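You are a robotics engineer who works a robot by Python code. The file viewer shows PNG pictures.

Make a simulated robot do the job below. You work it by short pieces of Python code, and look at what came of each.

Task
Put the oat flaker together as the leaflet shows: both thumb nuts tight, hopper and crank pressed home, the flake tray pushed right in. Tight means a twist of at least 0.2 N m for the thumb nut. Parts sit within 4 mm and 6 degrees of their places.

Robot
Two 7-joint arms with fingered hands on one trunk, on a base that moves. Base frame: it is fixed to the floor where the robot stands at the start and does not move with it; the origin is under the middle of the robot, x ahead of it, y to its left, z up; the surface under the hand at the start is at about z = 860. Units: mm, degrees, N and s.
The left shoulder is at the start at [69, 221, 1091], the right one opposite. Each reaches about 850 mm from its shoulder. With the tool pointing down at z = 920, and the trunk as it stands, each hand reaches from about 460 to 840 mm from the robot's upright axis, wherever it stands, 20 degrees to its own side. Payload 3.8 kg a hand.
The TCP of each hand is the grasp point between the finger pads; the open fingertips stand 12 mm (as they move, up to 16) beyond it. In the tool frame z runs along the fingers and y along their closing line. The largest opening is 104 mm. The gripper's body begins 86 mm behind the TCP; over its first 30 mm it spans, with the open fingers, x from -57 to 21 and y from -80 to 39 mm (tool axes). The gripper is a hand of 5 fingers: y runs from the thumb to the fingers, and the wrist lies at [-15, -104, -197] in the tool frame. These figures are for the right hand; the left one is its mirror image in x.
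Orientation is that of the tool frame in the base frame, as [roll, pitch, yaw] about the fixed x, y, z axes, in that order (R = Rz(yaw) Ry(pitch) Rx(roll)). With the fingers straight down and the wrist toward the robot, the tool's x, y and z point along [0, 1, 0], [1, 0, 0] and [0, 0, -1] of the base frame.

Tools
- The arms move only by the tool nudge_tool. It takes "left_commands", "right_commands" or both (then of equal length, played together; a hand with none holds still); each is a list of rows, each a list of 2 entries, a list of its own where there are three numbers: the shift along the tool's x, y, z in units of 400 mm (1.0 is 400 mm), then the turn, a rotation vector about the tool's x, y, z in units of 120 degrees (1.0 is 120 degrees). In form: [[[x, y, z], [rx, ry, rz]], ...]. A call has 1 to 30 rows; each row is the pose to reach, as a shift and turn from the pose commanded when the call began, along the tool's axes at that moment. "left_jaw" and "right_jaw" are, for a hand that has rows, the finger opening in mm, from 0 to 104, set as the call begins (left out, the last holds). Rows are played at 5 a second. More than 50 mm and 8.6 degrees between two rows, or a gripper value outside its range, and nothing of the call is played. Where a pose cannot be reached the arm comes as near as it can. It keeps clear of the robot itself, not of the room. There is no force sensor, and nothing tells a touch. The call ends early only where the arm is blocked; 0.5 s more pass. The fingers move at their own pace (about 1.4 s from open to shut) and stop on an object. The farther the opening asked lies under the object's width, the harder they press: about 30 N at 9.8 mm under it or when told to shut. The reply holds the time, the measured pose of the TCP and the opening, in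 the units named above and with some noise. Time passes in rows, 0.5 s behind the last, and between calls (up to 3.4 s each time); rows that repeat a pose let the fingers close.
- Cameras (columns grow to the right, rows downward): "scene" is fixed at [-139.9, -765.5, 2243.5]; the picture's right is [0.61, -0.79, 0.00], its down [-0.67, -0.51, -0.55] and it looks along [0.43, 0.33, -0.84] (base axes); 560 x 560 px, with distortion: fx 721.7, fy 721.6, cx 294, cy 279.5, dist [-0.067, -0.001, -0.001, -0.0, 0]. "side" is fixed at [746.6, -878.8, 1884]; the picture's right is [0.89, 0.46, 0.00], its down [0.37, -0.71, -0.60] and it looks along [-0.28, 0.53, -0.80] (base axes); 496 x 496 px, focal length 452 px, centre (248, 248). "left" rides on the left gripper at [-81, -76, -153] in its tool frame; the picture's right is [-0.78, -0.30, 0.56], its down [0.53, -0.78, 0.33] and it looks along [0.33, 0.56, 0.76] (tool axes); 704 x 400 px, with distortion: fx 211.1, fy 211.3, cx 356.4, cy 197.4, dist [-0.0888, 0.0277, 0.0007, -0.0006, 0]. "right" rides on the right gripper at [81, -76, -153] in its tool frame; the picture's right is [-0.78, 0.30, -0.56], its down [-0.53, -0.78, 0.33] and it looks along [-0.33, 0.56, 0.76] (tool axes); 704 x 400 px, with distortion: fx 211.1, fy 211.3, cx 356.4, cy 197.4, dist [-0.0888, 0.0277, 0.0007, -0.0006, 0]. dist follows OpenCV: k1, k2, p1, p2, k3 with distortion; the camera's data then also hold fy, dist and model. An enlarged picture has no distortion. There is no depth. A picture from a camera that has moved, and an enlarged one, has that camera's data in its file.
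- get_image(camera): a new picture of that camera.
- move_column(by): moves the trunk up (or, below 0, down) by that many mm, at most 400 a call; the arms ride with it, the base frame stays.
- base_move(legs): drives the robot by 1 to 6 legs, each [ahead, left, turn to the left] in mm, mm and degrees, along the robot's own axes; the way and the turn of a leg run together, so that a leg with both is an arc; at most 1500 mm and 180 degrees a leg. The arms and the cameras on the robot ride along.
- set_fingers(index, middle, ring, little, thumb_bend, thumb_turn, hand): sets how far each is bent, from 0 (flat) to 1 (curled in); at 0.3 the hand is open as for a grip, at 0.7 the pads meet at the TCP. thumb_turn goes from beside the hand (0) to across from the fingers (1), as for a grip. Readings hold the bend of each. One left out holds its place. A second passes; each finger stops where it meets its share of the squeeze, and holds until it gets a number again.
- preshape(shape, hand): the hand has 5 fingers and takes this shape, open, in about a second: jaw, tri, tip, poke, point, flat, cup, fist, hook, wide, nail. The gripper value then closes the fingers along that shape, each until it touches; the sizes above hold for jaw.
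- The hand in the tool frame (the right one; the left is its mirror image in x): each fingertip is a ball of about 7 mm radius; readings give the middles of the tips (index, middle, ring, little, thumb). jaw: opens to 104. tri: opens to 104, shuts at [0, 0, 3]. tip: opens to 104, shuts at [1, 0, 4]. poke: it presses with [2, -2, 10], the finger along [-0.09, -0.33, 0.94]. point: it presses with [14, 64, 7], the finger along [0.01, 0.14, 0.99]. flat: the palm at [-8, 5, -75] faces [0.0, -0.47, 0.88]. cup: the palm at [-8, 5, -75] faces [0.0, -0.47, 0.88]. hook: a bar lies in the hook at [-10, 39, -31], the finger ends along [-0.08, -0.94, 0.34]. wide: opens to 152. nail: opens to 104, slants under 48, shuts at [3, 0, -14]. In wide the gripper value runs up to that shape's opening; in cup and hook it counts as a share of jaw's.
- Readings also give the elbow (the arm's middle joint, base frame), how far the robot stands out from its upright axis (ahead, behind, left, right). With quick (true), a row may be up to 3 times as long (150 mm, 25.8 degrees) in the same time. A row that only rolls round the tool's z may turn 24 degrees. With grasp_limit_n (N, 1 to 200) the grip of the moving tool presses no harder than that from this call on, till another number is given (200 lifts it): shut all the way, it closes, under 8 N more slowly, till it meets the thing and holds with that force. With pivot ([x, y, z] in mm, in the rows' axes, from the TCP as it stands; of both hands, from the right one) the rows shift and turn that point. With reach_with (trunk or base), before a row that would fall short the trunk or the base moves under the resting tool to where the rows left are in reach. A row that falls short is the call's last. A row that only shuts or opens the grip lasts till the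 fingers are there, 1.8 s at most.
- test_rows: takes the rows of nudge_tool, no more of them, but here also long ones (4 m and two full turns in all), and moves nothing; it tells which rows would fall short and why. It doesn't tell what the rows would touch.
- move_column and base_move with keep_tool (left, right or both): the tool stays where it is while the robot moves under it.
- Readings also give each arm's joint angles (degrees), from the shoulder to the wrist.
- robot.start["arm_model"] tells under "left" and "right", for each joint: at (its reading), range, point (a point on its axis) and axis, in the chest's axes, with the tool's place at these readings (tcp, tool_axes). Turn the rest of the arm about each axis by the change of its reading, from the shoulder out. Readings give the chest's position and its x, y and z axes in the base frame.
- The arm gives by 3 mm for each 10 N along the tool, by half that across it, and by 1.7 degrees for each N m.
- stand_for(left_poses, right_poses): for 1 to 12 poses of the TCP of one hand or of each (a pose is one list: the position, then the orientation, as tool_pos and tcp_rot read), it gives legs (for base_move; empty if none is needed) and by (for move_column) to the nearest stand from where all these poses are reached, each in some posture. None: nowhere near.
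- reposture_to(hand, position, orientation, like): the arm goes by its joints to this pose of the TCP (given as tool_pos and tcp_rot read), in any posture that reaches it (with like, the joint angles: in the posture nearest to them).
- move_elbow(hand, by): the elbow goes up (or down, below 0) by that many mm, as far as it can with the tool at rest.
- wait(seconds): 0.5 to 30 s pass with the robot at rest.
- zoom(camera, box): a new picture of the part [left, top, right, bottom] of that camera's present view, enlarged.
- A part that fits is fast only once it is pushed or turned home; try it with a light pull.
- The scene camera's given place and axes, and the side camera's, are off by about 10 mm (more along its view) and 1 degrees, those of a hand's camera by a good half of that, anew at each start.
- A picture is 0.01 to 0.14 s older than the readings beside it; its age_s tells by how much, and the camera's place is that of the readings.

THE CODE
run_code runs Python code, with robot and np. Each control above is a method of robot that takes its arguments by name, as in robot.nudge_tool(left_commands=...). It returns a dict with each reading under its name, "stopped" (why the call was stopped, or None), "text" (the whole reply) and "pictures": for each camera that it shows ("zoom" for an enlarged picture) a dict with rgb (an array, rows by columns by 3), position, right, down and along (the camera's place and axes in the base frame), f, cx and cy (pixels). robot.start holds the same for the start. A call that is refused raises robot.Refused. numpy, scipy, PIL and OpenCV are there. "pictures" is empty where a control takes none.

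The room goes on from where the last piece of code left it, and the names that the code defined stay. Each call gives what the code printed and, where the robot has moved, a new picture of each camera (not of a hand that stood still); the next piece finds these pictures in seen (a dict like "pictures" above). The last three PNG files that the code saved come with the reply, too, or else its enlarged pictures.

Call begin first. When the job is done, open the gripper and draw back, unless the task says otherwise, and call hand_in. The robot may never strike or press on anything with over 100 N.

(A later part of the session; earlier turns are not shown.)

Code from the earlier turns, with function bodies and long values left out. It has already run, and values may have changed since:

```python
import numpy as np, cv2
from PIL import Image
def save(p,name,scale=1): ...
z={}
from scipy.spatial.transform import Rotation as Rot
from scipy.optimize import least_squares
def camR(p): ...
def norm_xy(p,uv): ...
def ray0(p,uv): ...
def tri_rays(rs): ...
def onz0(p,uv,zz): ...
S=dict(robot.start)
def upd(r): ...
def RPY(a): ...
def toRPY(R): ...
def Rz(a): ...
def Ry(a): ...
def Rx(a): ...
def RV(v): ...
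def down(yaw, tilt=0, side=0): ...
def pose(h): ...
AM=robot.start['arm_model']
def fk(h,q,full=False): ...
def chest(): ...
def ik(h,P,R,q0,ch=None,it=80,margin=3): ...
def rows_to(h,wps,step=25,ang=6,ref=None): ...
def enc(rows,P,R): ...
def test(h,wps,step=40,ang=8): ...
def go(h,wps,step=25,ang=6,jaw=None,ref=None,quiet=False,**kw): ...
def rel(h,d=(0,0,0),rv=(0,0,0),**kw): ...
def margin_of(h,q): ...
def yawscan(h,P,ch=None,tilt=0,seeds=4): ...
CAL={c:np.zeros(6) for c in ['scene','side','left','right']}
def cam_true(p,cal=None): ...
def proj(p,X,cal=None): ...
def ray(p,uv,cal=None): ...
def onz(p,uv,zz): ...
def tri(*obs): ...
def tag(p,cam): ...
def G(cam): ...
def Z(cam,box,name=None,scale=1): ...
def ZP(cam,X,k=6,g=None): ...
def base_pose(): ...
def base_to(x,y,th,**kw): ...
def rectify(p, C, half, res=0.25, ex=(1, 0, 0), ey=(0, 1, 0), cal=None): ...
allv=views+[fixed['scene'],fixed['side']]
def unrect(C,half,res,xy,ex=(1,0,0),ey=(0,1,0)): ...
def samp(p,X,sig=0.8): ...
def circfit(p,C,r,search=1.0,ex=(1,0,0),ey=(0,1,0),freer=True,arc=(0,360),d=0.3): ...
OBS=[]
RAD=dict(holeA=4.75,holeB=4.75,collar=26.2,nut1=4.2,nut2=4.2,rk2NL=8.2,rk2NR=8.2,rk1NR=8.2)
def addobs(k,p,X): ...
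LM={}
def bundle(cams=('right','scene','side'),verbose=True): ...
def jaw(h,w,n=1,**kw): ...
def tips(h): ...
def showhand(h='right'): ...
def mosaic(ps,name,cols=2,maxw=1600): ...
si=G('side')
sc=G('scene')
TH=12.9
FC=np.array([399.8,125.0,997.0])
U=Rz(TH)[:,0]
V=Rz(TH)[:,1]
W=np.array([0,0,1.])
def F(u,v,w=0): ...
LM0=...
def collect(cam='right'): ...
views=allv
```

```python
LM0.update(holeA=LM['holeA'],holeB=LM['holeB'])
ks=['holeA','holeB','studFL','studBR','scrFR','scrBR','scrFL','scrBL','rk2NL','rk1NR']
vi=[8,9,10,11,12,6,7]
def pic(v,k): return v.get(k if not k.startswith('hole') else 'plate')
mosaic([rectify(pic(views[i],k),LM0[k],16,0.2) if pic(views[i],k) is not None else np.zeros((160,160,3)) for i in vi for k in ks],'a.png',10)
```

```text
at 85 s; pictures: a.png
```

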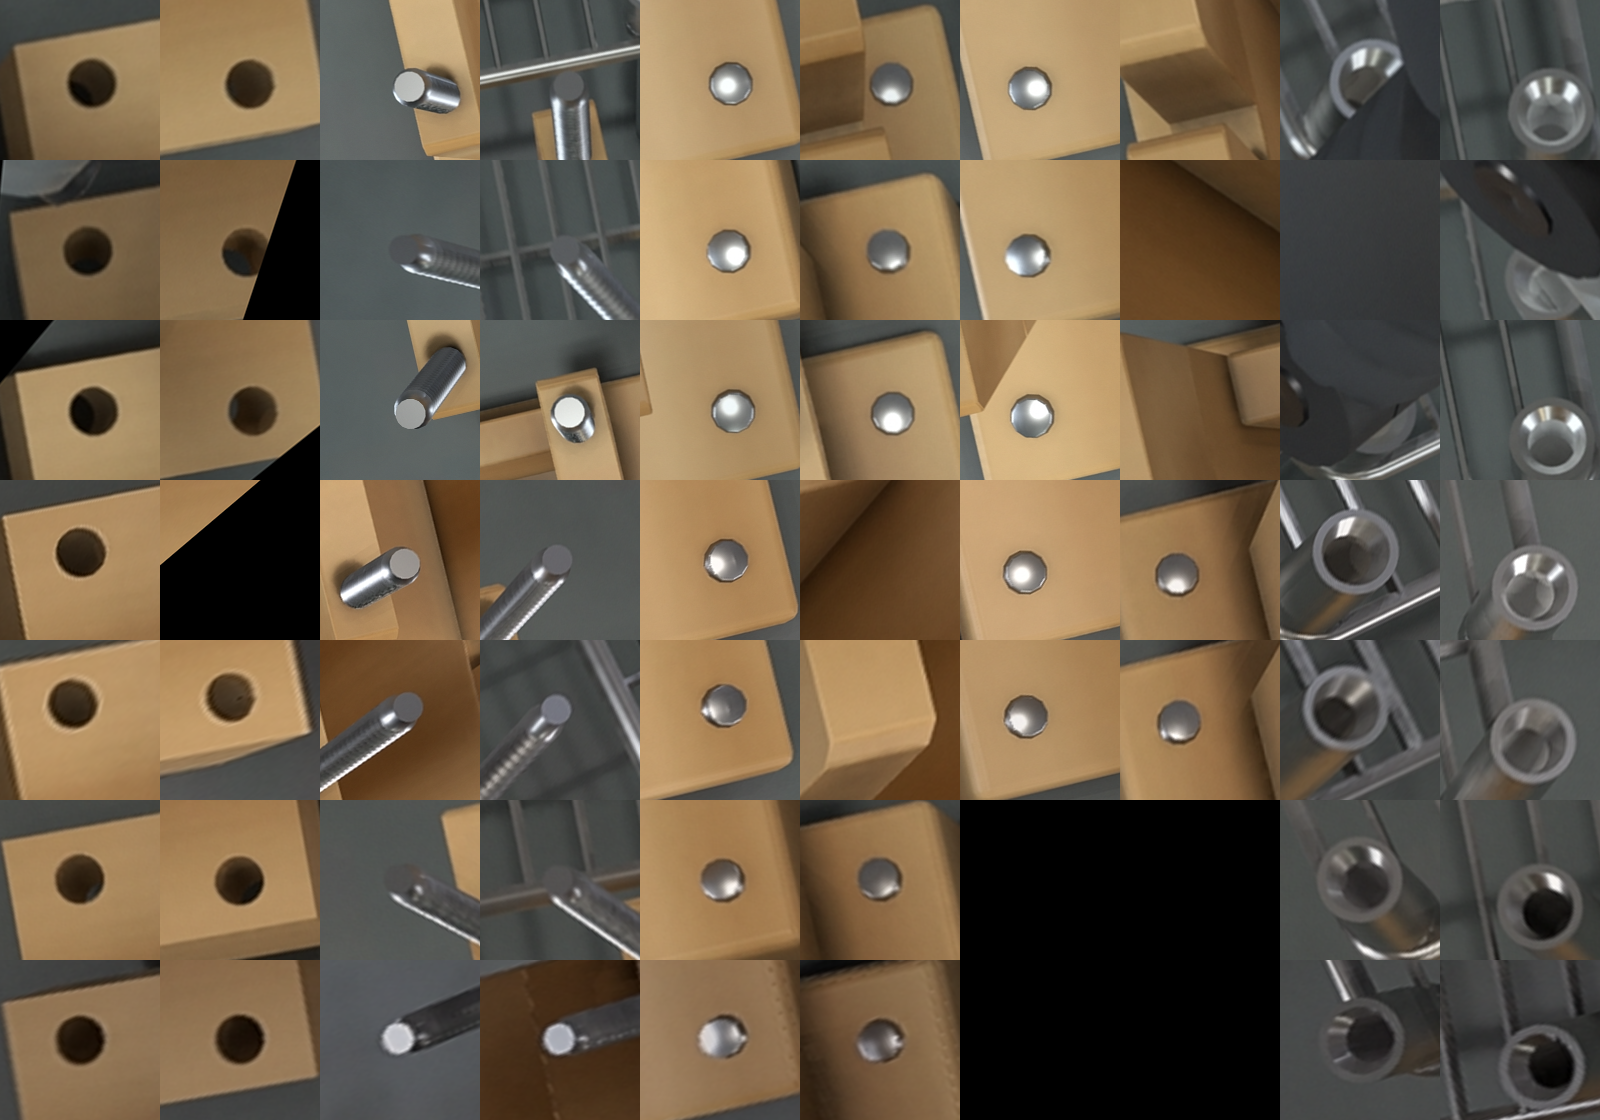

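```python
OFFS={0:np.zeros(4),1:np.zeros(4)}; STANCE=1
def offRT(o):
    R=Rz(o[3]); c=np.array([400,125,0.]); return R, c-R@c+o[:3]
for i,v in enumerate(views):
    for p in v.values(): p['st']=0 if i<8 else 1
for p in z.values(): p['st']=0
def cam_true(p,cal=None):
    d=(cal if cal is not None else CAL)[p['cam']]; R=camR(p)
    o,R=np.array(p['position'],float)+R@d[:3], R@RV(d[3:])
    if p['cam'] in('left','right'):
        A,t=offRT(OFFS[p['st']]); o,R=A@o+t,A@R
    return o,R
def rawpose(h): return np.array(S[h+'_tool_pos'],float),RPY(S[h+'_tcp_rot'])
def pose(h):
    P,R=rawpose(h); A,t=offRT(OFFS[STANCE]); return A@P+t,A@R
def tag(p,cam):
    p['cam']=cam; p['st']=STANCE; p['raw']={h:rawpose(h) for h in ('left','right')}; p['tips']={h:tips(h) for h in ('left','right')}
    return p
RAD.update(studFL=3.0,studBR=3.0,scrFR=4.3,scrBR=4.3,scrFL=4.3,scrBL=4.3)
pk={8:dict(holeA=(92,84),holeB=(250,84),studFL=(410,87),studBR=(568,87),scrFR=(731,83.5),scrBR=(892,83),scrFL=(1030,88),rk1NR=(1551,111)),
9:dict(holeA=(88,251),studFL=(406,250),studBR=(566,250),scrFR=(729,250.5),scrBR=(889,250),scrFL=(1029,255)),
10:dict(holeA=(94,411),holeB=(253,411),studFL=(411,414),studBR=(570,412),scrFR=(733,410.5),scrBR=(893,413),scrFL=(1032,415.5),rk1NR=(1554,439)),
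11:dict(holeA=(81,552),studFL=(404,563),studBR=(557,559),scrFR=(726,560),scrFL=(1025,572),scrBL=(1177,574),rk2NL=(1356,551),rk1NR=(1535,587)),
12:dict(holeA=(73,703),holeB=(231,697),studFL=(408,707),studBR=(556,709),scrFR=(724,705),scrFL=(1026,716),scrBL=(1179,721),rk2NL=(1346,707),rk1NR=(1533,741)),
6:dict(studFL=(402,879),studBR=(560,880),scrFR=(723,880),rk1NR=(1540,907)),
7:dict(studFL=(398,1039),studBR=(559,1039),scrFR=(722,1037),rk1NR=(1543,1066))}
OBS=[o for o in OBS if o[0] not in('studFL','studBR','scrFR')]
import io,contextlib
with contextlib.redirect_stdout(io.StringIO()):
  for i,dd in pk.items():
    for k,xy in dd.items():
        X=unrect(LM0[k],16,0.2,xy); p=pic(views[i],k)
        if k.startswith('stud') or k.startswith('scr'): OBS.append((k,p,proj(p,X)))
        else: addobs(k,p,X)
def bundle(cams=('right','scene','side','left'),sts=(1,),verbose=True):
    names=sorted(set(o[0] for o in OBS)); names=[n for n in names if sum(o[0]==n for o in OBS)>1]
    ob=[o for o in OBS if o[0] in names]
    X0=np.array([tri(*[(p,uv) for k,p,uv in ob if k==n])[0] for n in names])
    loc=[np.r_[norm_xy(p,uv)[0],1] for k,p,uv in ob]; loc=np.array([l/np.linalg.norm(l) for l in loc])
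    Rs=np.array([camR(p) for k,p,uv in ob]); Ps=np.array([p['position'] for k,p,uv in ob],float)
    ci=np.array([cams.index(p['cam']) for k,p,uv in ob]); ni=np.array([names.index(k) for k,p,uv in ob])
    sti=np.array([p['st'] if p['cam'] in('left','right') else 0 for k,p,uv in ob]); n1=6*len(cams); n2=n1+4*len(sts)
    def res(v,split=False):
        c=v[:n1].reshape(-1,6); so=v[n1:n2].reshape(-1,4); X=v[n2:].reshape(-1,3)
        dR=np.array([RV(x[3:]) for x in c])
        o=Ps+np.einsum('nij,nj->ni',Rs,c[ci,:3]); d=np.einsum('nij,njk,nk->ni',Rs,dR[ci],loc)
        for s,oo in zip(sts,so):
            A,t=offRT(oo); m=sti==s; o[m]=o[m]@A.T+t; d[m]=d[m]@A.T
        w=X[ni]-o; e=w-d*(w*d).sum(1)[:,None]
        if split: return e
        return np.r_[e.ravel()/0.4,(c/np.array([10,10,15,1,1,1])).ravel(),(so/np.array([5,5,.3,.5])).ravel()]
    o=least_squares(res,np.r_[np.concatenate([CAL[c] for c in cams]),np.concatenate([OFFS[s] for s in sts]),X0.ravel()],loss='soft_l1')
    for i,c in enumerate(cams): CAL[c]=o.x[6*i:6*i+6]; print(c,CAL[c])
    for i,s in enumerate(sts): OFFS[s]=o.x[n1+4*i:n1+4*i+4]; print('stance',s,OFFS[s])
    e=res(o.x,True); X=o.x[n2:].reshape(-1,3)
    for i,n in enumerate(names):
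        LM[n]=X[i]
        if verbose: print(n,X[i],np.linalg.norm(e[ni==i],axis=1))
    print('rms',np.sqrt((e**2).sum(1).mean()))
bundle()
c=(LM['studFL']+LM['studBR'])/2; d=LM['studBR']-LM['studFL']; print(c,np.linalg.norm(d),np.degrees(np.arctan2(d[1],d[0])))
for a,b in [('scrFR','scrBR'),('scrFL','scrBL'),('scrFR','scrFL'),('holeA','holeB')]:
    d=LM[b]-LM[a]; print(a,b,np.linalg.norm(d),np.degrees(np.arctan2(d[1],d[0])))
```

```text
right [-1.83 -2.68 -6.88 -0.18  0.19  0.27]
scene [ -1.08   3.84 -12.83   0.18   0.59  -0.11]
side [ 1.22  4.04 -2.92 -0.24 -0.25  0.31]
left [ 2.   -0.5  -2.8   0.53 -0.12  0.35]
stance 1 [ 2.13  1.44 -0.14 -0.12]
collar [ 437.8  -121.85  906.35] [0.48 0.66 0.71 0.36 0.23 0.11 0.08]
holeA [468.47 -65.61 890.36] [0.64 0.37 0.93 0.35 0.32 0.09 0.07 0.55 0.86 0.28 0.17 0.22]
holeB [ 407.02 -178.27  890.64] [0.4  0.73 0.24 0.24 0.09 0.29 0.44 0.42]
nut1 [ 394.7  -433.29  874.39] [0.61 0.62 0.47 0.33 0.16 0.1  0.18]
nut2 [ 451.86 -675.67  874.21] [1.   0.75 0.2  0.74 0.13 0.03]
pFL [476.01 -50.04 890.34] [0.63 0.54 0.94 0.37 0.31 0.1  0.1 ]
pFR [ 498.24 -176.37  890.29] [0.63 0.79 0.73 0.4  0.59 0.15 0.24]
pNL [377.3  -67.62 890.69] [0.51 0.52 0.62 0.57 0.27 0.08 0.06]
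rk1NR [532.33  76.75 940.94] [0.54 0.82 0.16 0.45 0.16 0.17]
rk2NL [553.43 -58.95 941.06] [0.67 0.47 0.98 0.2  0.14 0.3  0.21 0.17]
rk2NR [ 661.57 -287.54  941.14] [0.72 0.57 0.5  0.72 0.31 0.15]
rollA_end [736.85 106.17 874.11] [0.38 0.38]
rollB_end [818.85 -93.59 876.1 ] [0.08 0.08]
scrBL [443.8  197.84 876.62] [0.18 0.18]
scrBR [472.22  76.64 875.18] [0.11 1.   0.41 0.19 0.12 0.87 0.46 0.18]
scrFL [283.67 161.09 876.14] [0.74 0.54 0.05 0.36 0.31]
scrFR [311.1   40.15 875.7 ] [0.61 0.65 0.16 0.14 0.55 0.32 0.04]
studBR [ 457.75   96.1  1026.92] [0.26 0.18 0.1  0.27 0.09 0.03 0.19]
studFL [ 342.17  152.07 1027.14] [0.37 0.09 0.07 0.45 0.08 0.36 0.21]
tray1 [713.81 389.96 910.62] [0.34 0.34]
tray2 [654.56 378.46 911.44] [1.   1.08]
rms 0.4650664879464531
[ 399.96  124.08 1027.03] 128.423463039129 -25.838779118900696
scrFR scrBR 165.20485150431736 12.761470373454642
scrFL scrBL 164.2925401177517 12.925968044796535
scrFR scrFL 124.0122407274788 102.77587981636175
holeA holeB 128.33057346323835 -118.61219719210654
at 85 s; pictures: none, as the robot has not moved
```

```python
TH=12.82; FC=np.array([399.96,124.08,0.0]); U=Rz(TH)[:,0]; V=Rz(TH)[:,1]
def F(u,v,w=0): return FC+u*U+v*V+w*W
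def toF(X): return (np.array(X)-FC)@Rz(TH)
def grid(im,half,res,step=10,lab=20,off=(0,0)):
    im=im.copy(); n=im.shape[0]
    ov=im.copy()
    for s in np.arange(-(half//step)*step,half+1e-6,step):
        x=int(round((s+half)/res)); col=(0,255,255) if s==0 else (255,255,255)
        cv2.line(ov,(x,0),(x,n),col,1); cv2.line(ov,(0,x),(n,x),col,1)
    im=cv2.addWeighted(im,0.75,ov,0.25,0)
    for s in np.arange(-(half//lab)*lab,half+1e-6,lab):
        x=int(round((s+half)/res))
        cv2.putText(im,'%g'%(-s+off[1]),(x+2,12),0,0.4,(255,255,0),1); cv2.putText(im,'%g'%(-s+off[0]),(2,x-2),0,0.4,(255,255,0),1)
    return im
def RG(p,C,half,res,ex=None,ey=None,off=(0,0),step=10,lab=20):
    ex=U if ex is None else ex; ey=V if ey is None else ey
    return grid(rectify(p,C,half,res,ex,ey),half,res,step,lab,off)
ims=[RG(views[8]['stand'],F(0,0,1001),80,0.22),RG(views[10]['stand'],F(0,0,1001),80,0.22),
     RG(views[12]['stand'],F(0,49,940),100,0.275,W,U,off=(940,0)),RG(views[9]['stand'],F(0,-49,940),100,0.275,W,-U,off=(940,0))]
mosaic(ims,'a.png')
```

```text
at 85 s; pictures: a.png
```

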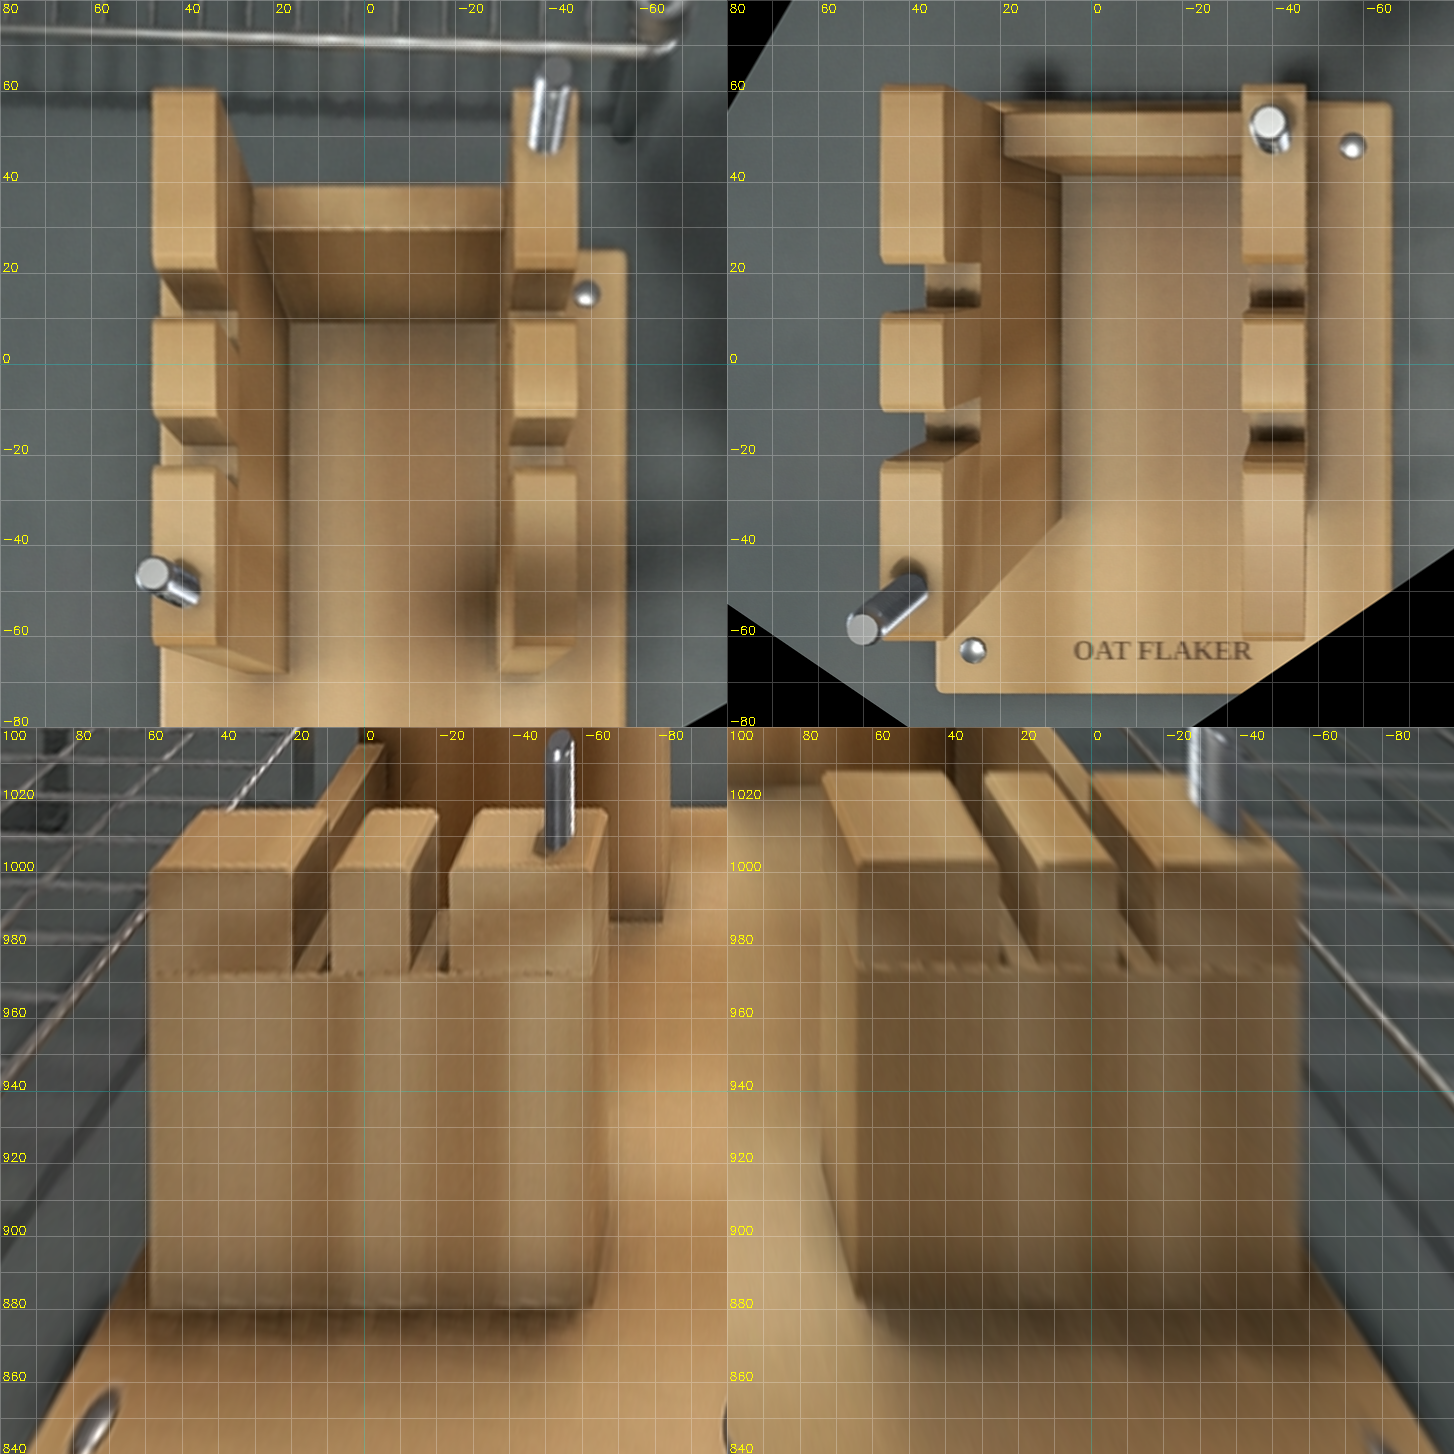

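```python
gA=[ZP('scene',(752,138,876)),ZP('side',(752,138,876))]; gB=[ZP('scene',(817,-40,876)),ZP('side',(817,-40,876))]
ims=[RG(p,(752,138,876),70,0.2,(1,0,0),(0,1,0),off=(752,138)) for p in gA]+[RG(p,(817,-35,876),70,0.2,(1,0,0),(0,1,0),off=(817,-35)) for p in gB]
mosaic(ims,'a.png')
```

```text
at 85 s; pictures: a.png
```

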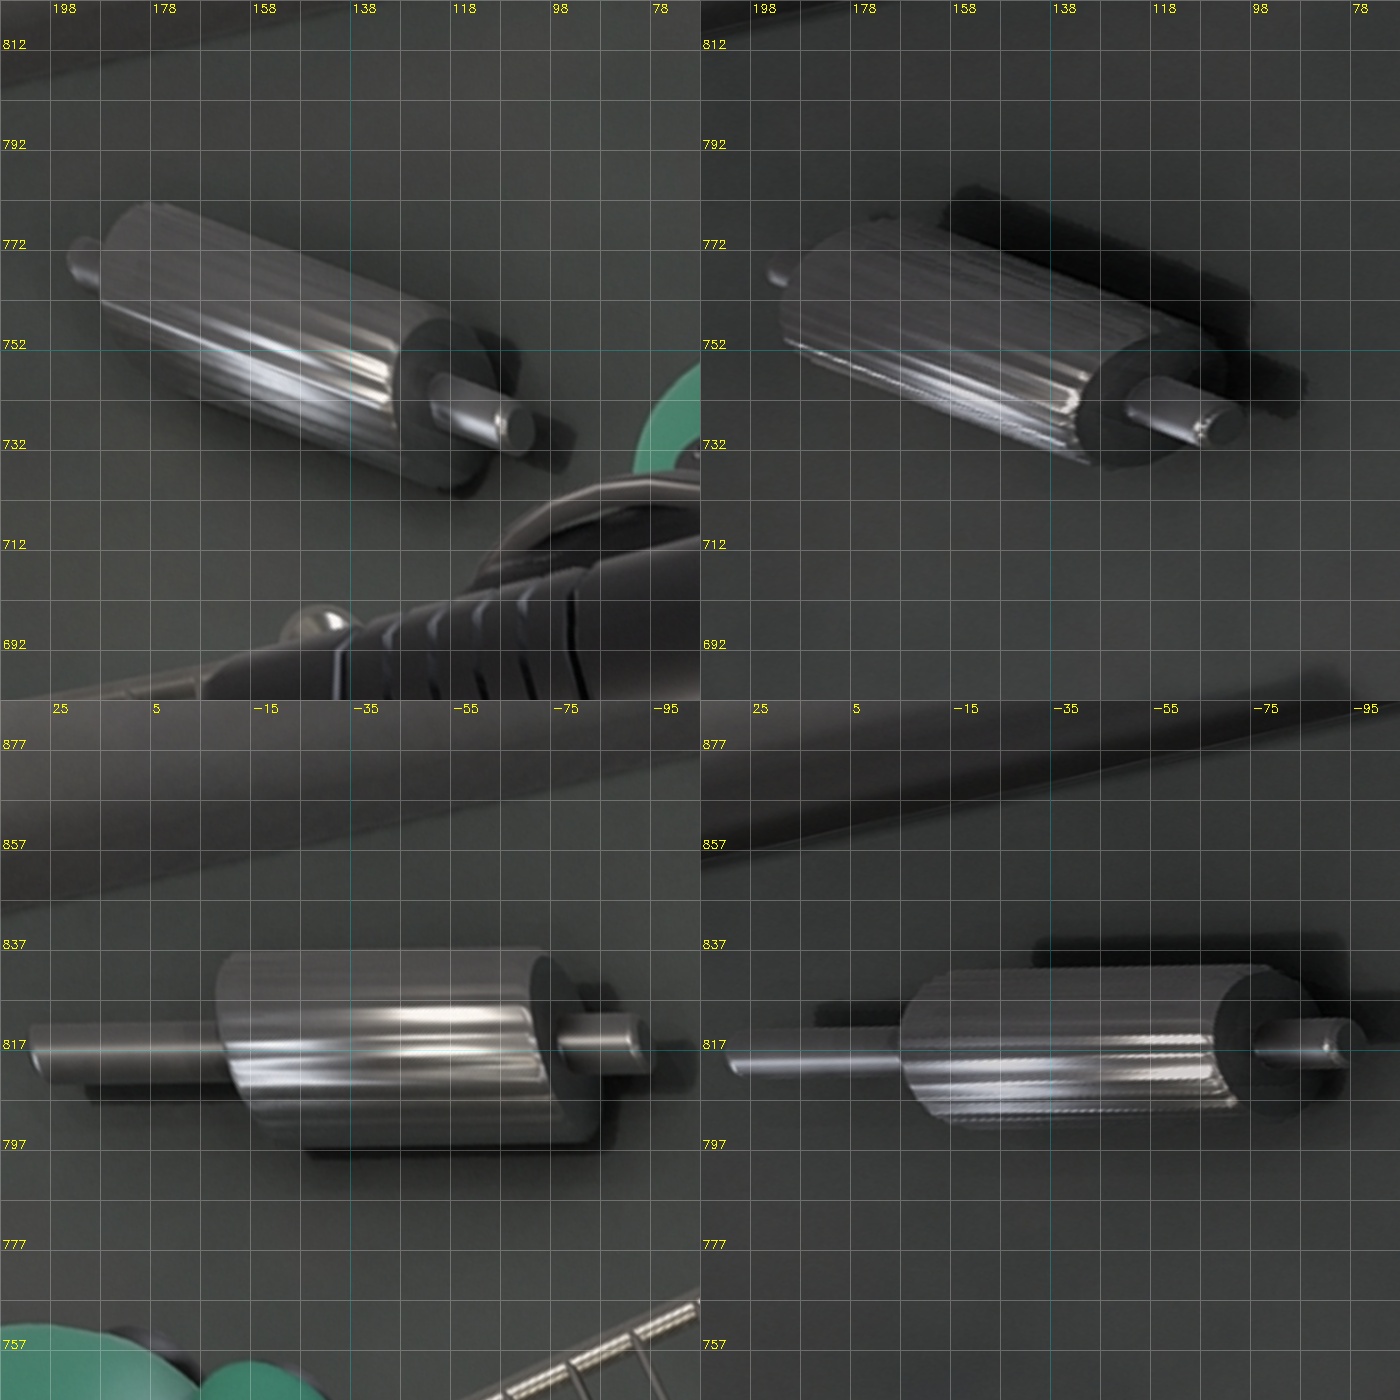

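```python
def to_raw(P,R):
    A,t=offRT(OFFS[STANCE]); return A.T@(np.array(P,float)-t),A.T@R
QN=np.array([10,60,0,85,0,0,0.]); QW=np.array([60,35,70,60,130,90,130.])
def best_q(h,P,R,ch=None,seeds=None,qn=None,verbose=False):
    c,C=ch or chest(); P,R=to_raw(P,R); Pc=C.T@(P-c); Rc=C.T@R; rg=np.array(AM[h]['range']); qn=QN if qn is None else np.array(qn,float)
    def res(q):
        p,r=fk(h,q); m=np.minimum(q-rg[:,0],rg[:,1]-q)
        return np.r_[(p-Pc)*3,Rot.from_matrix(r@Rc.T).as_rotvec(degrees=True)*9,(q-qn)/QW,np.maximum(0,25-m)/8]
    out=[]
    for s in seeds or [[10,60,0,85,90,-60,0],[10,60,0,85,-90,60,150],[10,60,0,85,-90,60,-150],[10,60,0,85,0,-60,90]]:
        o=least_squares(res,np.clip(s,rg[:,0]+1,rg[:,1]-1),bounds=(rg[:,0],rg[:,1]),max_nfev=60,x_scale=30)
        e=np.linalg.norm(o.fun[:6]); pts=fk(h,o.x,True)[2]
        out.append((o.cost,o.x,e,C@pts[3]+c))
    out.sort(key=lambda a:a[0])
    if verbose:
        for a in out: print('  cost %.1f'%a[0],np.round(a[1]),'err %.1f'%a[2],'elbow',np.round(a[3]))
    return out[0]
def repost(h,P,R,q=None):
    if q is None: q=best_q(h,P,R)[1]
    p,r=to_raw(P,R)
    rr=upd(robot.reposture_to(hand=h,position=p.tolist(),orientation=toRPY(r).tolist(),like=[float(a) for a in q]))
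    print(h,'at',pose(h)[0],S[h+'_joint angles'],'elbow',S[h+'_elbow']); return rr
class Short(Exception): pass
def go(h,wps,step=25,ang=6,jaw=None,ref=None,quiet=False,tol=15,**kw):
    if isinstance(wps,tuple): wps=[wps]
    P,R=ref or pose(h); rows=rows_to(h,wps,step,ang,(P,R))
    while rows:
        part,rows=rows[:30],rows[30:]
        a={h+'_commands':enc(part,P,R)}
        if jaw is not None: a[h+'_jaw']=jaw
        r=upd(robot.nudge_tool(**a,**kw)); P,R=part[-1]
        p,rr=pose(h)
        ex=[l for l in r['text'].split('\n') if 'reach' in l or 'short' in l or 'block' in l]
        if r.get('stopped') or np.linalg.norm(p-P)>tol or ex:
            print(ex,p,S[h+'_joint angles']); raise Short()
    p,rr=pose(h); e=p-np.array(wps[-1][0]); ea=Rot.from_matrix(rr@wps[-1][1].T).as_rotvec(degrees=True)
    if not quiet: print(h,'at',p,'err',e,ea,'open',S[h+'_opening'],'q',np.round(S[h+'_joint angles']))
    return r
def fine(h,P,R,n=3,tol=0.3,**kw):
    for i in range(n):
        p,r=pose(h)
        if np.linalg.norm(p-P)<tol and np.linalg.norm(Rot.from_matrix(r@R.T).as_rotvec(degrees=True))<0.2: break
        go(h,(P,R),quiet=True,**kw)
    p,r=pose(h); print(h,'fine',p,'err',p-P,Rot.from_matrix(r@R.T).as_rotvec(degrees=True),'open',S[h+'_opening'])
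go('left',((300,420,1130),down(-40)))
best_q('left',(400,260,1200),down(-50,25),verbose=True)
best_q('right',F(0,-30,1100),down(13),verbose=True)
```

```text
left at [ 297.63  419.16 1128.76] err [-2.37 -0.84 -1.24] [-0.14 -0.01 -0.02] open 103.7 q [-52. 127.  50. 114. 108. -37.  -2.]
  cost 1.4 [ 61.  26. -47.  99.  72. -58.  -8.] err 0.0 elbow [  59.  581. 1186.]
  cost 1.4 [ 61.  26. -47.  99.  72. -57.  -8.] err 0.0 elbow [  59.  582. 1188.]
  cost 4.2 [  43.   -1.  -18.   99. -132.   82.  157.] err 0.0 elbow [  60.  456. 1109.]
  cost 496.3 [ 102.   38.  -99.  102.  -90.   24. -172.] err 31.2 elbow [  49.  627. 1349.]
  cost 1.0 [ 37.  49. -28. 119.  41. -89.  39.] err 0.0 elbow [ 128. -184. 1158.]
  cost 1.0 [ 38.  50. -30. 119.  42. -89.  40.] err 0.0 elbow [ 129. -188. 1164.]
  cost 2.0 [  44.   55.  -37.  119. -135.   85. -136.] err 0.0 elbow [ 132. -202. 1188.]
  cost 5017.0 [  24.    4.    8.  118. -164.  104.  172.] err 100.0 elbow [  88.   -5. 1051.]
at 87 s; pictures: scene, left, side
```

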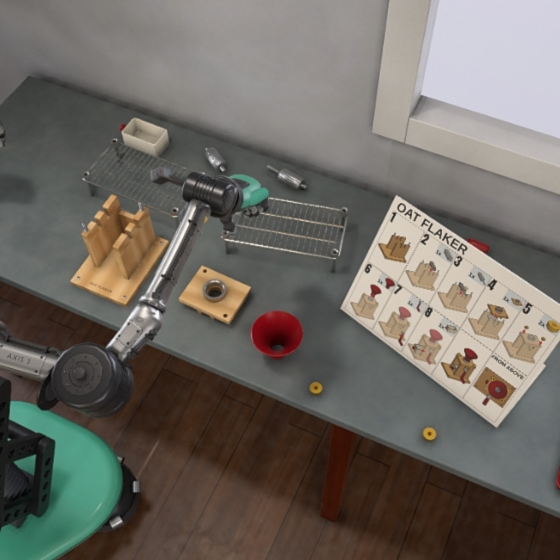

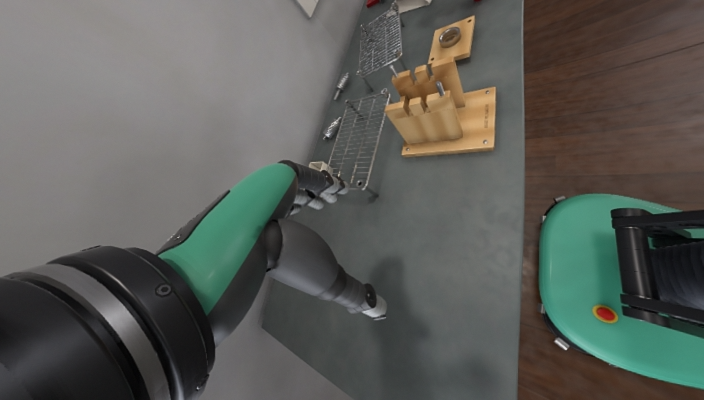

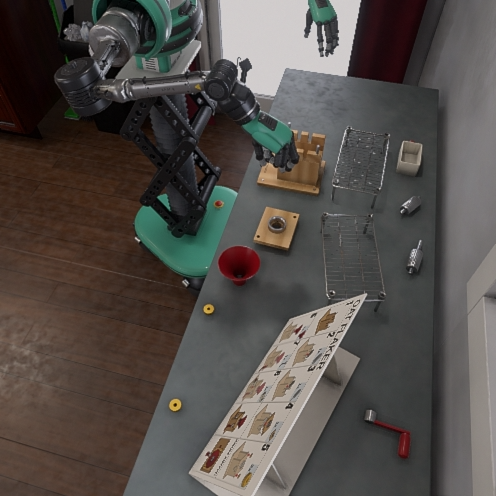

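```python
upd(robot.preshape(shape='fist',hand='left'))
repost('left',F(-40,330,1200),down(-60,45))
repost('right',F(0,-200,1200),down(13))
go('right',(F(0,-30,1130),down(TH)),jaw=32)
go('left',(F(-20,220,1130),down(-62,45)))
P,R=pose('right')
pL=ZP('left',P+np.array([0,0,50]),2.5)
im=RG(pL,P+V*8+np.array([0,0,60]),110,0.22,W,U,off=(60,0)); 
save(im,'a.png'); showhand()
```

```text
left at [ 287.87  436.38 1200.76] [37.2, 69.8, -34.5, 110.6, -35.2, 44.6, 111.1] elbow [-127.9, 700.2, 1223.5]
right at [ 444.42  -70.24 1199.76] [37.9, 63.6, -8.0, 105.4, 62.7, -90.0, 17.3] elbow [102.6, -238.7, 1218.4]
right at [ 406.06   94.03 1130.26] err [-0.55 -0.79  0.26] [0.1  0.02 0.06] open 31.9 q [ 41.  48. -27. 119.  43. -94.  39.]
left at [ 332.36  333.29 1131.26] err [ 0.71 -0.87  1.26] [-0.14  0.04 -0.22] open 0.0 q [ 42.  51. -48. 105. -51.  37. 114.]
tri 31.9 [0.58, 0.58, 0.95, 0.96, 0.58, 1.0] [[8.8, 22.6, 4.1], [-9.9, 22.5, 4.0], [-25.7, -6.5, -55.2], [-35.0, -8.3, -62.3], [0.1, -24.2, 3.2]]
at 99 s; pictures: scene, right, left, side, a.png
```

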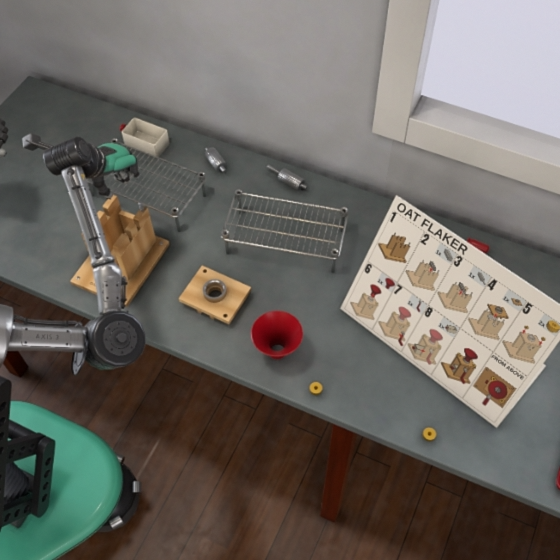

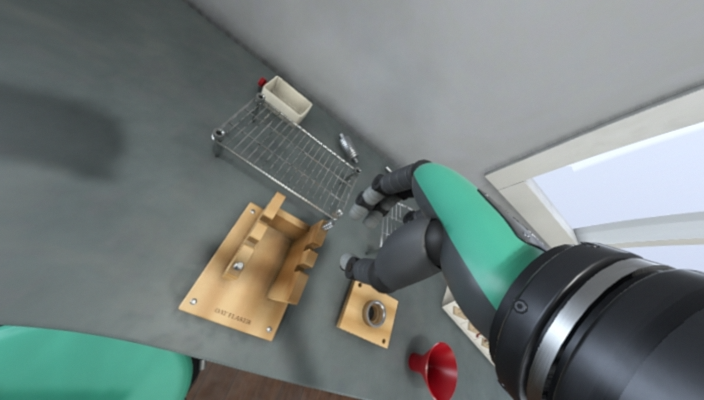

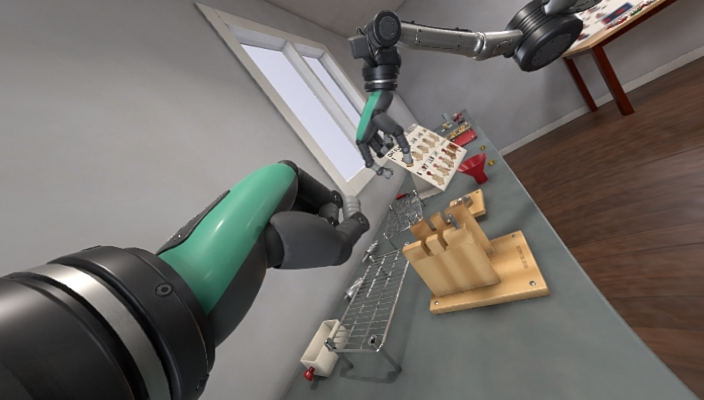

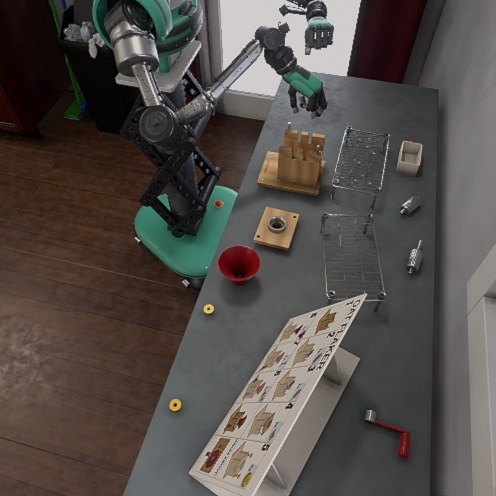

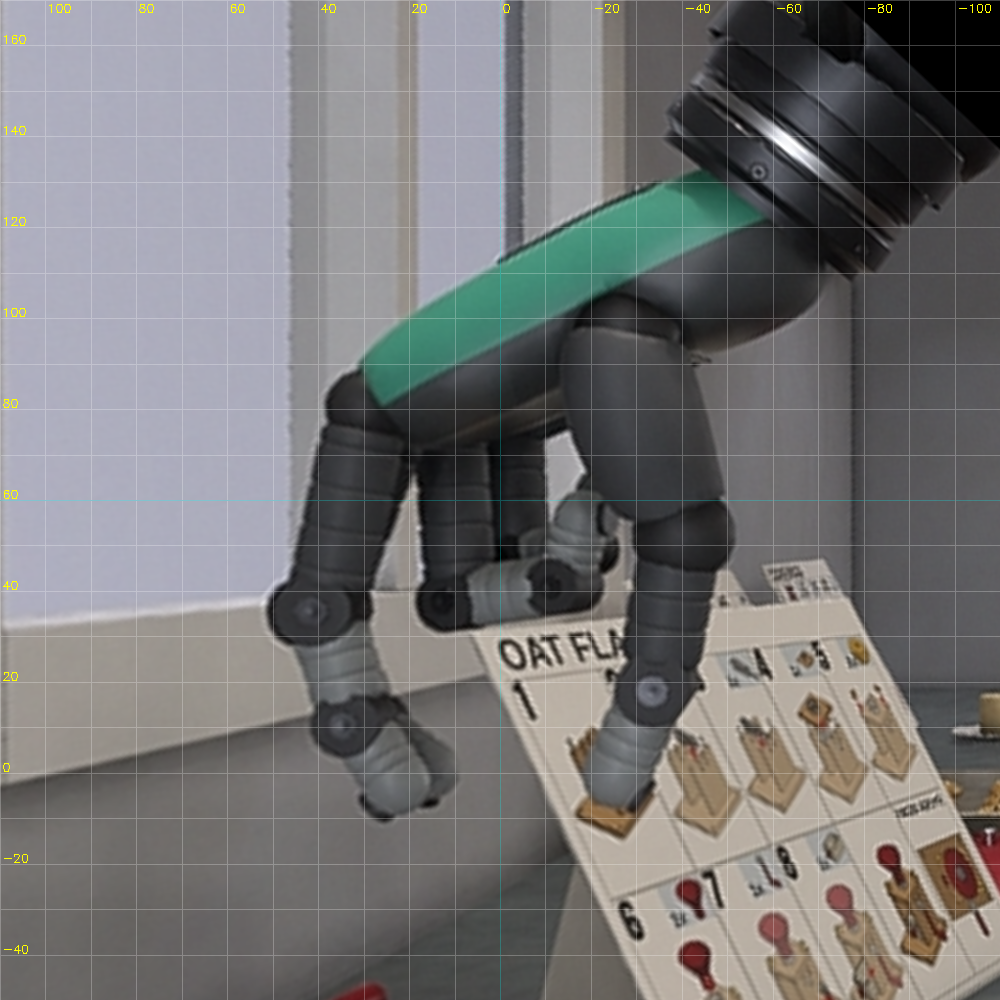

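```python
def BF(a,l,zz):
    bx,by,bt=base_pose(); A,t=offRT(OFFS[STANCE]); return A@(np.array([bx,by,0])+Rz(bt)@np.array([a,l,0])+np.array([0,0,zz]))+t
def chest_at(u,v,th,cz):
    f=(cz-1099)/205; pitch=11.9-10.8*f; x=31-54*f
    b=F(u,v,0); return b+Rz(th)@np.array([x,0,cz]), Rz(th)@Ry(pitch)
def base_toF(u,v,th=TH,**kw):
    global STANCE
    b,_=to_raw(F(u,v,0),np.eye(3)); r=base_to(b[0],b[1],th,**kw)
    OFFS[STANCE+1]=OFFS[STANCE].copy(); STANCE+=1; return r
def column_to(cz,**kw):
    r=upd(robot.move_column(by=float(cz-S['chest position'][2]),**kw)); print('chest',S['chest position'],np.round(np.degrees(np.arcsin(-S['chest axes'][0][2])),1),'R',pose('right')[0],'L',pose('left')[0]); return r
go('left',(BF(380,420,1330),down(TH-20,40)))
go('right',(F(0,-60,1300),down(TH,10)))
RA=np.array([753.3,147.3,876]); RB=np.array([817.5,-47.7,876])
print(toF(RA),toF(RB),toF(list(base_pose()[:2])+[0]))
for cz in [1100,1150,1200]:
    for v in [40,100]:
        print(cz,v); o=best_q('right',RA+[0,0,3.5],down(-20.9),chest_at(-400,v,TH,cz),seeds=[[10,60,0,85,90,-60,0]],verbose=True)
```

```text
left at [ 155.11  698.45 1328.36] err [-2.54 -0.13 -1.5 ] [-0.14 -0.29  0.36] open 0.0 q [ 48. 142. -53. 123.  26.  30.  88.]
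right at [ 413.1    63.02 1299.26] err [-0.17 -2.56 -0.74] [-0.47 -0.21 -0.14] open 31.9 q [  62.   49.  -22.  117.   52. -104.   34.]
[349.68 -55.76 876.  ] [ 369.02 -260.15  876.  ] [-491.86  192.25    0.  ]
1100 40
  cost 3.6 [ 89.  -0. -57.  37.  23. -82.  64.] err 0.0 elbow [ 394.  -37. 1045.]
1100 100
  cost 2.8 [ 81.   5. -40.  47.  10. -85.  56.] err 0.0 elbow [ 381.  -12. 1012.]
1150 40
  cost 6.9 [ 89.  -9. -59.  15.  24. -68.  62.] err 0.9 elbow [ 365.    4. 1107.]
1150 100
  cost 3.1 [ 81.   4. -51.  35.  18. -74.  60.] err 0.0 elbow [ 369.   -4. 1071.]
1200 40
  cost 829.1 [ 83.  -9. -75.  11.  36. -58.  66.] err 40.5 elbow [ 347.    4. 1138.]
1200 100
  cost 101.7 [ 83.  -4. -72.  11.  36. -58.  61.] err 13.8 elbow [ 345.   39. 1139.]
at 105 s; pictures: scene, right, left, side
```

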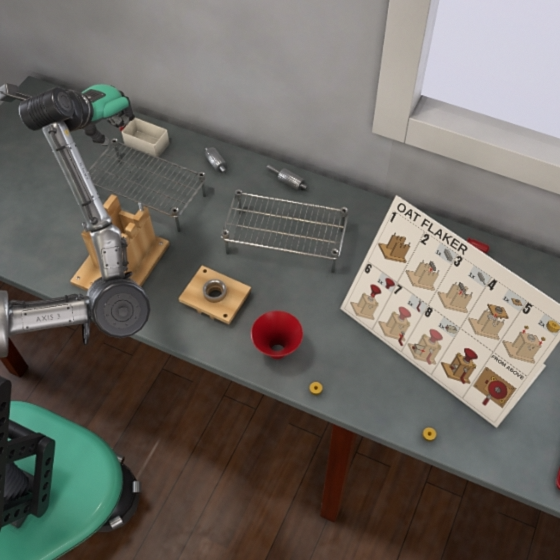

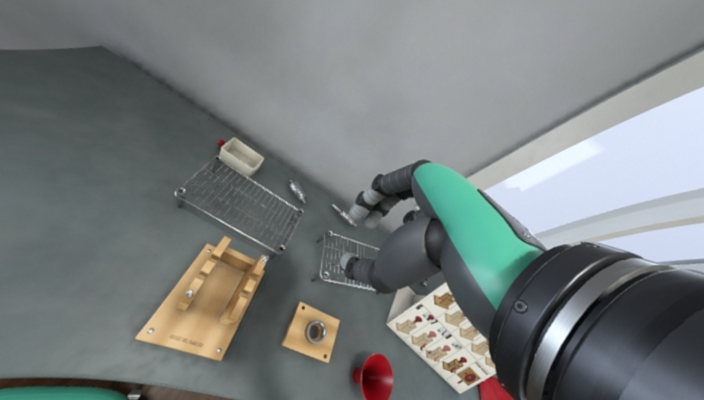

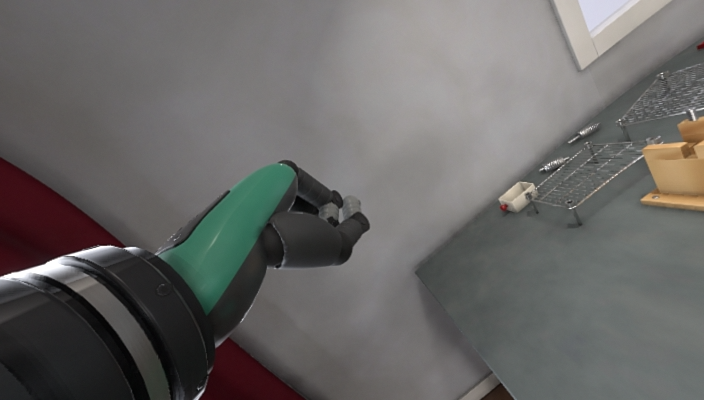

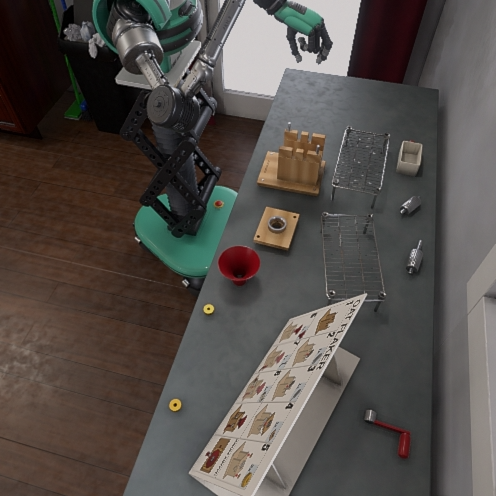

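```python
def line(a,b,n=12): return [np.array(a,float)+(np.array(b,float)-np.array(a,float))*t for t in np.linspace(0,1,n)]
def ring(c,r,n=16): return [np.array(c,float)+r*np.array([np.cos(a),np.sin(a),0]) for a in np.linspace(0,2*np.pi,n,endpoint=False)]
leafTL=np.array([739.4,-372.8,1119.6]); leafBL=onz(sc,(341,308),862); leafBR=onz(sc,(496,427),862); leafTR=leafTL+leafBR-leafBL
print(leafBL,leafBR,leafTR)
OB={'flaker':[F(u,v,1000) for u in (-61,-20,20,61) for v in (-47,47)]+[F(-50,40,1027),F(50,-40,1027)],
 'leaf':line(leafTL,leafTR,25)+line(leafTL,leafBL)+line(leafTR,leafBR),
 'hopper':ring((390,-315,950),55),
 'rack1':[np.array([532,77,941.])+U*a+V*b for a in np.linspace(0,120,5) for b in np.linspace(0,255,9)],
 'rack2':[np.array([553,-59,941.])+Rz(25.3)@np.array([a,-b,0]) for a in np.linspace(0,120,5) for b in np.linspace(0,255,9)]}
def segd(a,b,X):
    d=b-a; t=np.clip((X-a)@d/(d@d+1e-9),0,1); return np.linalg.norm(a+t[:,None]*d-X,axis=1).min()
def clearance(h,q=None,ch=None):
    q=S[h+'_joint angles'] if q is None else q
    c,C=ch or chest(); p,r,pts,axs=fk(h,q,True); A,t=offRT(OFFS[STANCE])
    w=lambda x:A@(C@x+c)+t
    sg=1 if h=='right' else -1
    T=lambda x:w(p+r@np.array([x[0]*sg,x[1],x[2]],float))
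    caps={'upper':(w(pts[1]),w(pts[3]),55),'elbow':(w(pts[3]-axs[3]*25),w(pts[3]+axs[3]*25),55),'fore':(w(pts[4]),w(pts[5]),38),'wrist':(w(pts[5]-axs[5]*20),w(pts[5]+axs[5]*20),40),'flange':(w(pts[5]),T((-15,-60,-135)),40),'cam':(T((81,-76,-153)),T((90,-90,-175)),25)}
    out={}
    for k,X in OB.items():
        out[k]=min((round(segd(a,b,np.array(X))-rad),n) for n,(a,b,rad) in caps.items())
    out['table']=min((round(min(a[2],b[2])-rad-860),n) for n,(a,b,rad) in caps.items())
    out['wall']=min((round(430-max(toF(a)[0],toF(b)[0])-rad),n) for n,(a,b,rad) in caps.items())
    return {k:v for k,v in out.items() if v[0]<120}
QUP=[10,90,0,85,0,0,0]
for cz in [1150,1190]:
  for v,th in [(100,TH),(40,TH+20),(-20,TH+20),(-20,TH+35)]:
    ch=chest_at(-405,v,th,cz)
    o=best_q('right',RA+[0,0,3.5],down(-20.9,10),ch,seeds=[[10,80,0,85,90,-60,0]],qn=QUP)
    print(cz,v,th,np.round(o[1]),round(o[2],1),np.round(toF(o[3])),clearance('right',o[1],ch))
```

```text
[ 591.86 -359.27  862.  ] [ 552.04 -777.29  862.  ] [ 699.58 -790.82 1119.6 ]
1150 100 12.82 [ 75.   7. -52.  46.   6. -74.  66.] 0.0 [ -73. -132. 1042.] {'flaker': (7, 'fore'), 'rack1': (31, 'flange'), 'table': (102, 'flange'), 'wall': (95, 'cam')}
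1150 40 32.82 [ 64.  33. -46.  74.   9. -89.  75.] 0.0 [ -21. -208. 1012.] {'flaker': (46, 'fore'), 'rack1': (31, 'flange'), 'rack2': (66, 'fore'), 'table': (77, 'elbow'), 'wall': (95, 'cam')}
1150 -20 32.82 [ 68.  25. -50.  66.   7. -90.  77.] 0.0 [ -11. -220. 1019.] {'flaker': (54, 'fore'), 'rack1': (31, 'flange'), 'rack2': (63, 'fore'), 'table': (84, 'elbow'), 'wall': (95, 'cam')}
1150 -20 47.82 [ 59.  53. -48.  85.  19. -95.  87.] 0.0 [  27. -254. 1034.] {'flaker': (80, 'fore'), 'rack1': (31, 'flange'), 'rack2': (60, 'fore'), 'table': (96, 'elbow'), 'wall': (95, 'cam')}
1190 100 12.82 [ 74.   2. -54.  33.   6. -66.  69.] 0.0 [ -82. -107. 1088.] {'flaker': (8, 'fore'), 'rack1': (31, 'flange'), 'table': (102, 'flange'), 'wall': (95, 'cam')}
1190 40 32.82 [ 60.  30. -47.  67.   7. -84.  77.] 0.0 [ -33. -197. 1044.] {'flaker': (45, 'fore'), 'rack1': (31, 'flange'), 'rack2': (88, 'fore'), 'table': (102, 'flange'), 'wall': (95, 'cam')}
1190 -20 32.82 [ 68.  24. -59.  58.  12. -84.  83.] 0.1 [ -18. -215. 1066.] {'flaker': (61, 'fore'), 'rack1': (31, 'flange'), 'rack2': (92, 'fore'), 'table': (102, 'flange'), 'wall': (95, 'cam')}
1190 -20 47.82 [ 51.  46. -41.  79.  11. -91.  85.] 0.0 [   9. -241. 1045.] {'flaker': (72, 'fore'), 'rack1': (31, 'flange'), 'rack2': (69, 'fore'), 'table': (102, 'flange'), 'wall': (95, 'cam')}
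at 105 s; pictures: none, as the robot has not moved
```

```python
def base_to(x,y,th,turn_first=False,**kw):
    bx,by,bt=base_pose(); dt=th-bt; d=Rz(th if turn_first else bt).T@np.array([x-bx,y-by,0])
    legs=[[float(d[0]),float(d[1]),0.0]] if np.linalg.norm(d)>1 else []
    if abs(dt)>0.3: legs.insert(0 if turn_first else len(legs),[0,0,float(dt)])
    r=upd(robot.base_move(legs=legs,**kw)); print('base',base_pose(),S['stands out'],'R',S['right_tool_pos'],'L',S['left_tool_pos']); return r
column_to(1190)
base_toF(-410,-20,TH+20,turn_first=True)
RgA=down(-20.9,10)
q=best_q('right',RA+[-30,0,200],RgA,seeds=[[10,80,0,85,90,-60,0]],qn=QUP,verbose=True)
print(S['right_joint angles'],test('right',[(RA+[-30,0,200],RgA),(RA+[0,0,3.5],RgA)]))
```

```text
chest [-122.0, 201.5, 1191.6] 5.6 R [ 412.1    64.12 1186.36] L [ 152.71  699.36 1213.26]
base [ 2.8  9.2 32.4] [542.0, 370.0, 552.0, 509.0] R [552.3, 55.2, 1183.5] L [93.4, 565.3, 1212.5]
  cost 4.5 [ 93.  29. -74.  67.  35. -99.  81.] err 0.0 elbow [ 448. -109. 1185.]
[62.8, 46.9, -15.9, 120.9, 51.0, -108.8, 34.1] every row is in reach
right fingertips at the last pose, as now bent (base frame): [[777.0, 149.0, 881.0], [770.0, 132.0, 881.0], [727.0, 131.0, 934.0], [721.0, 121.0, 940.0], [730.0, 157.0, 874.0]]
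at 111 s; pictures: scene, right, left, side
```

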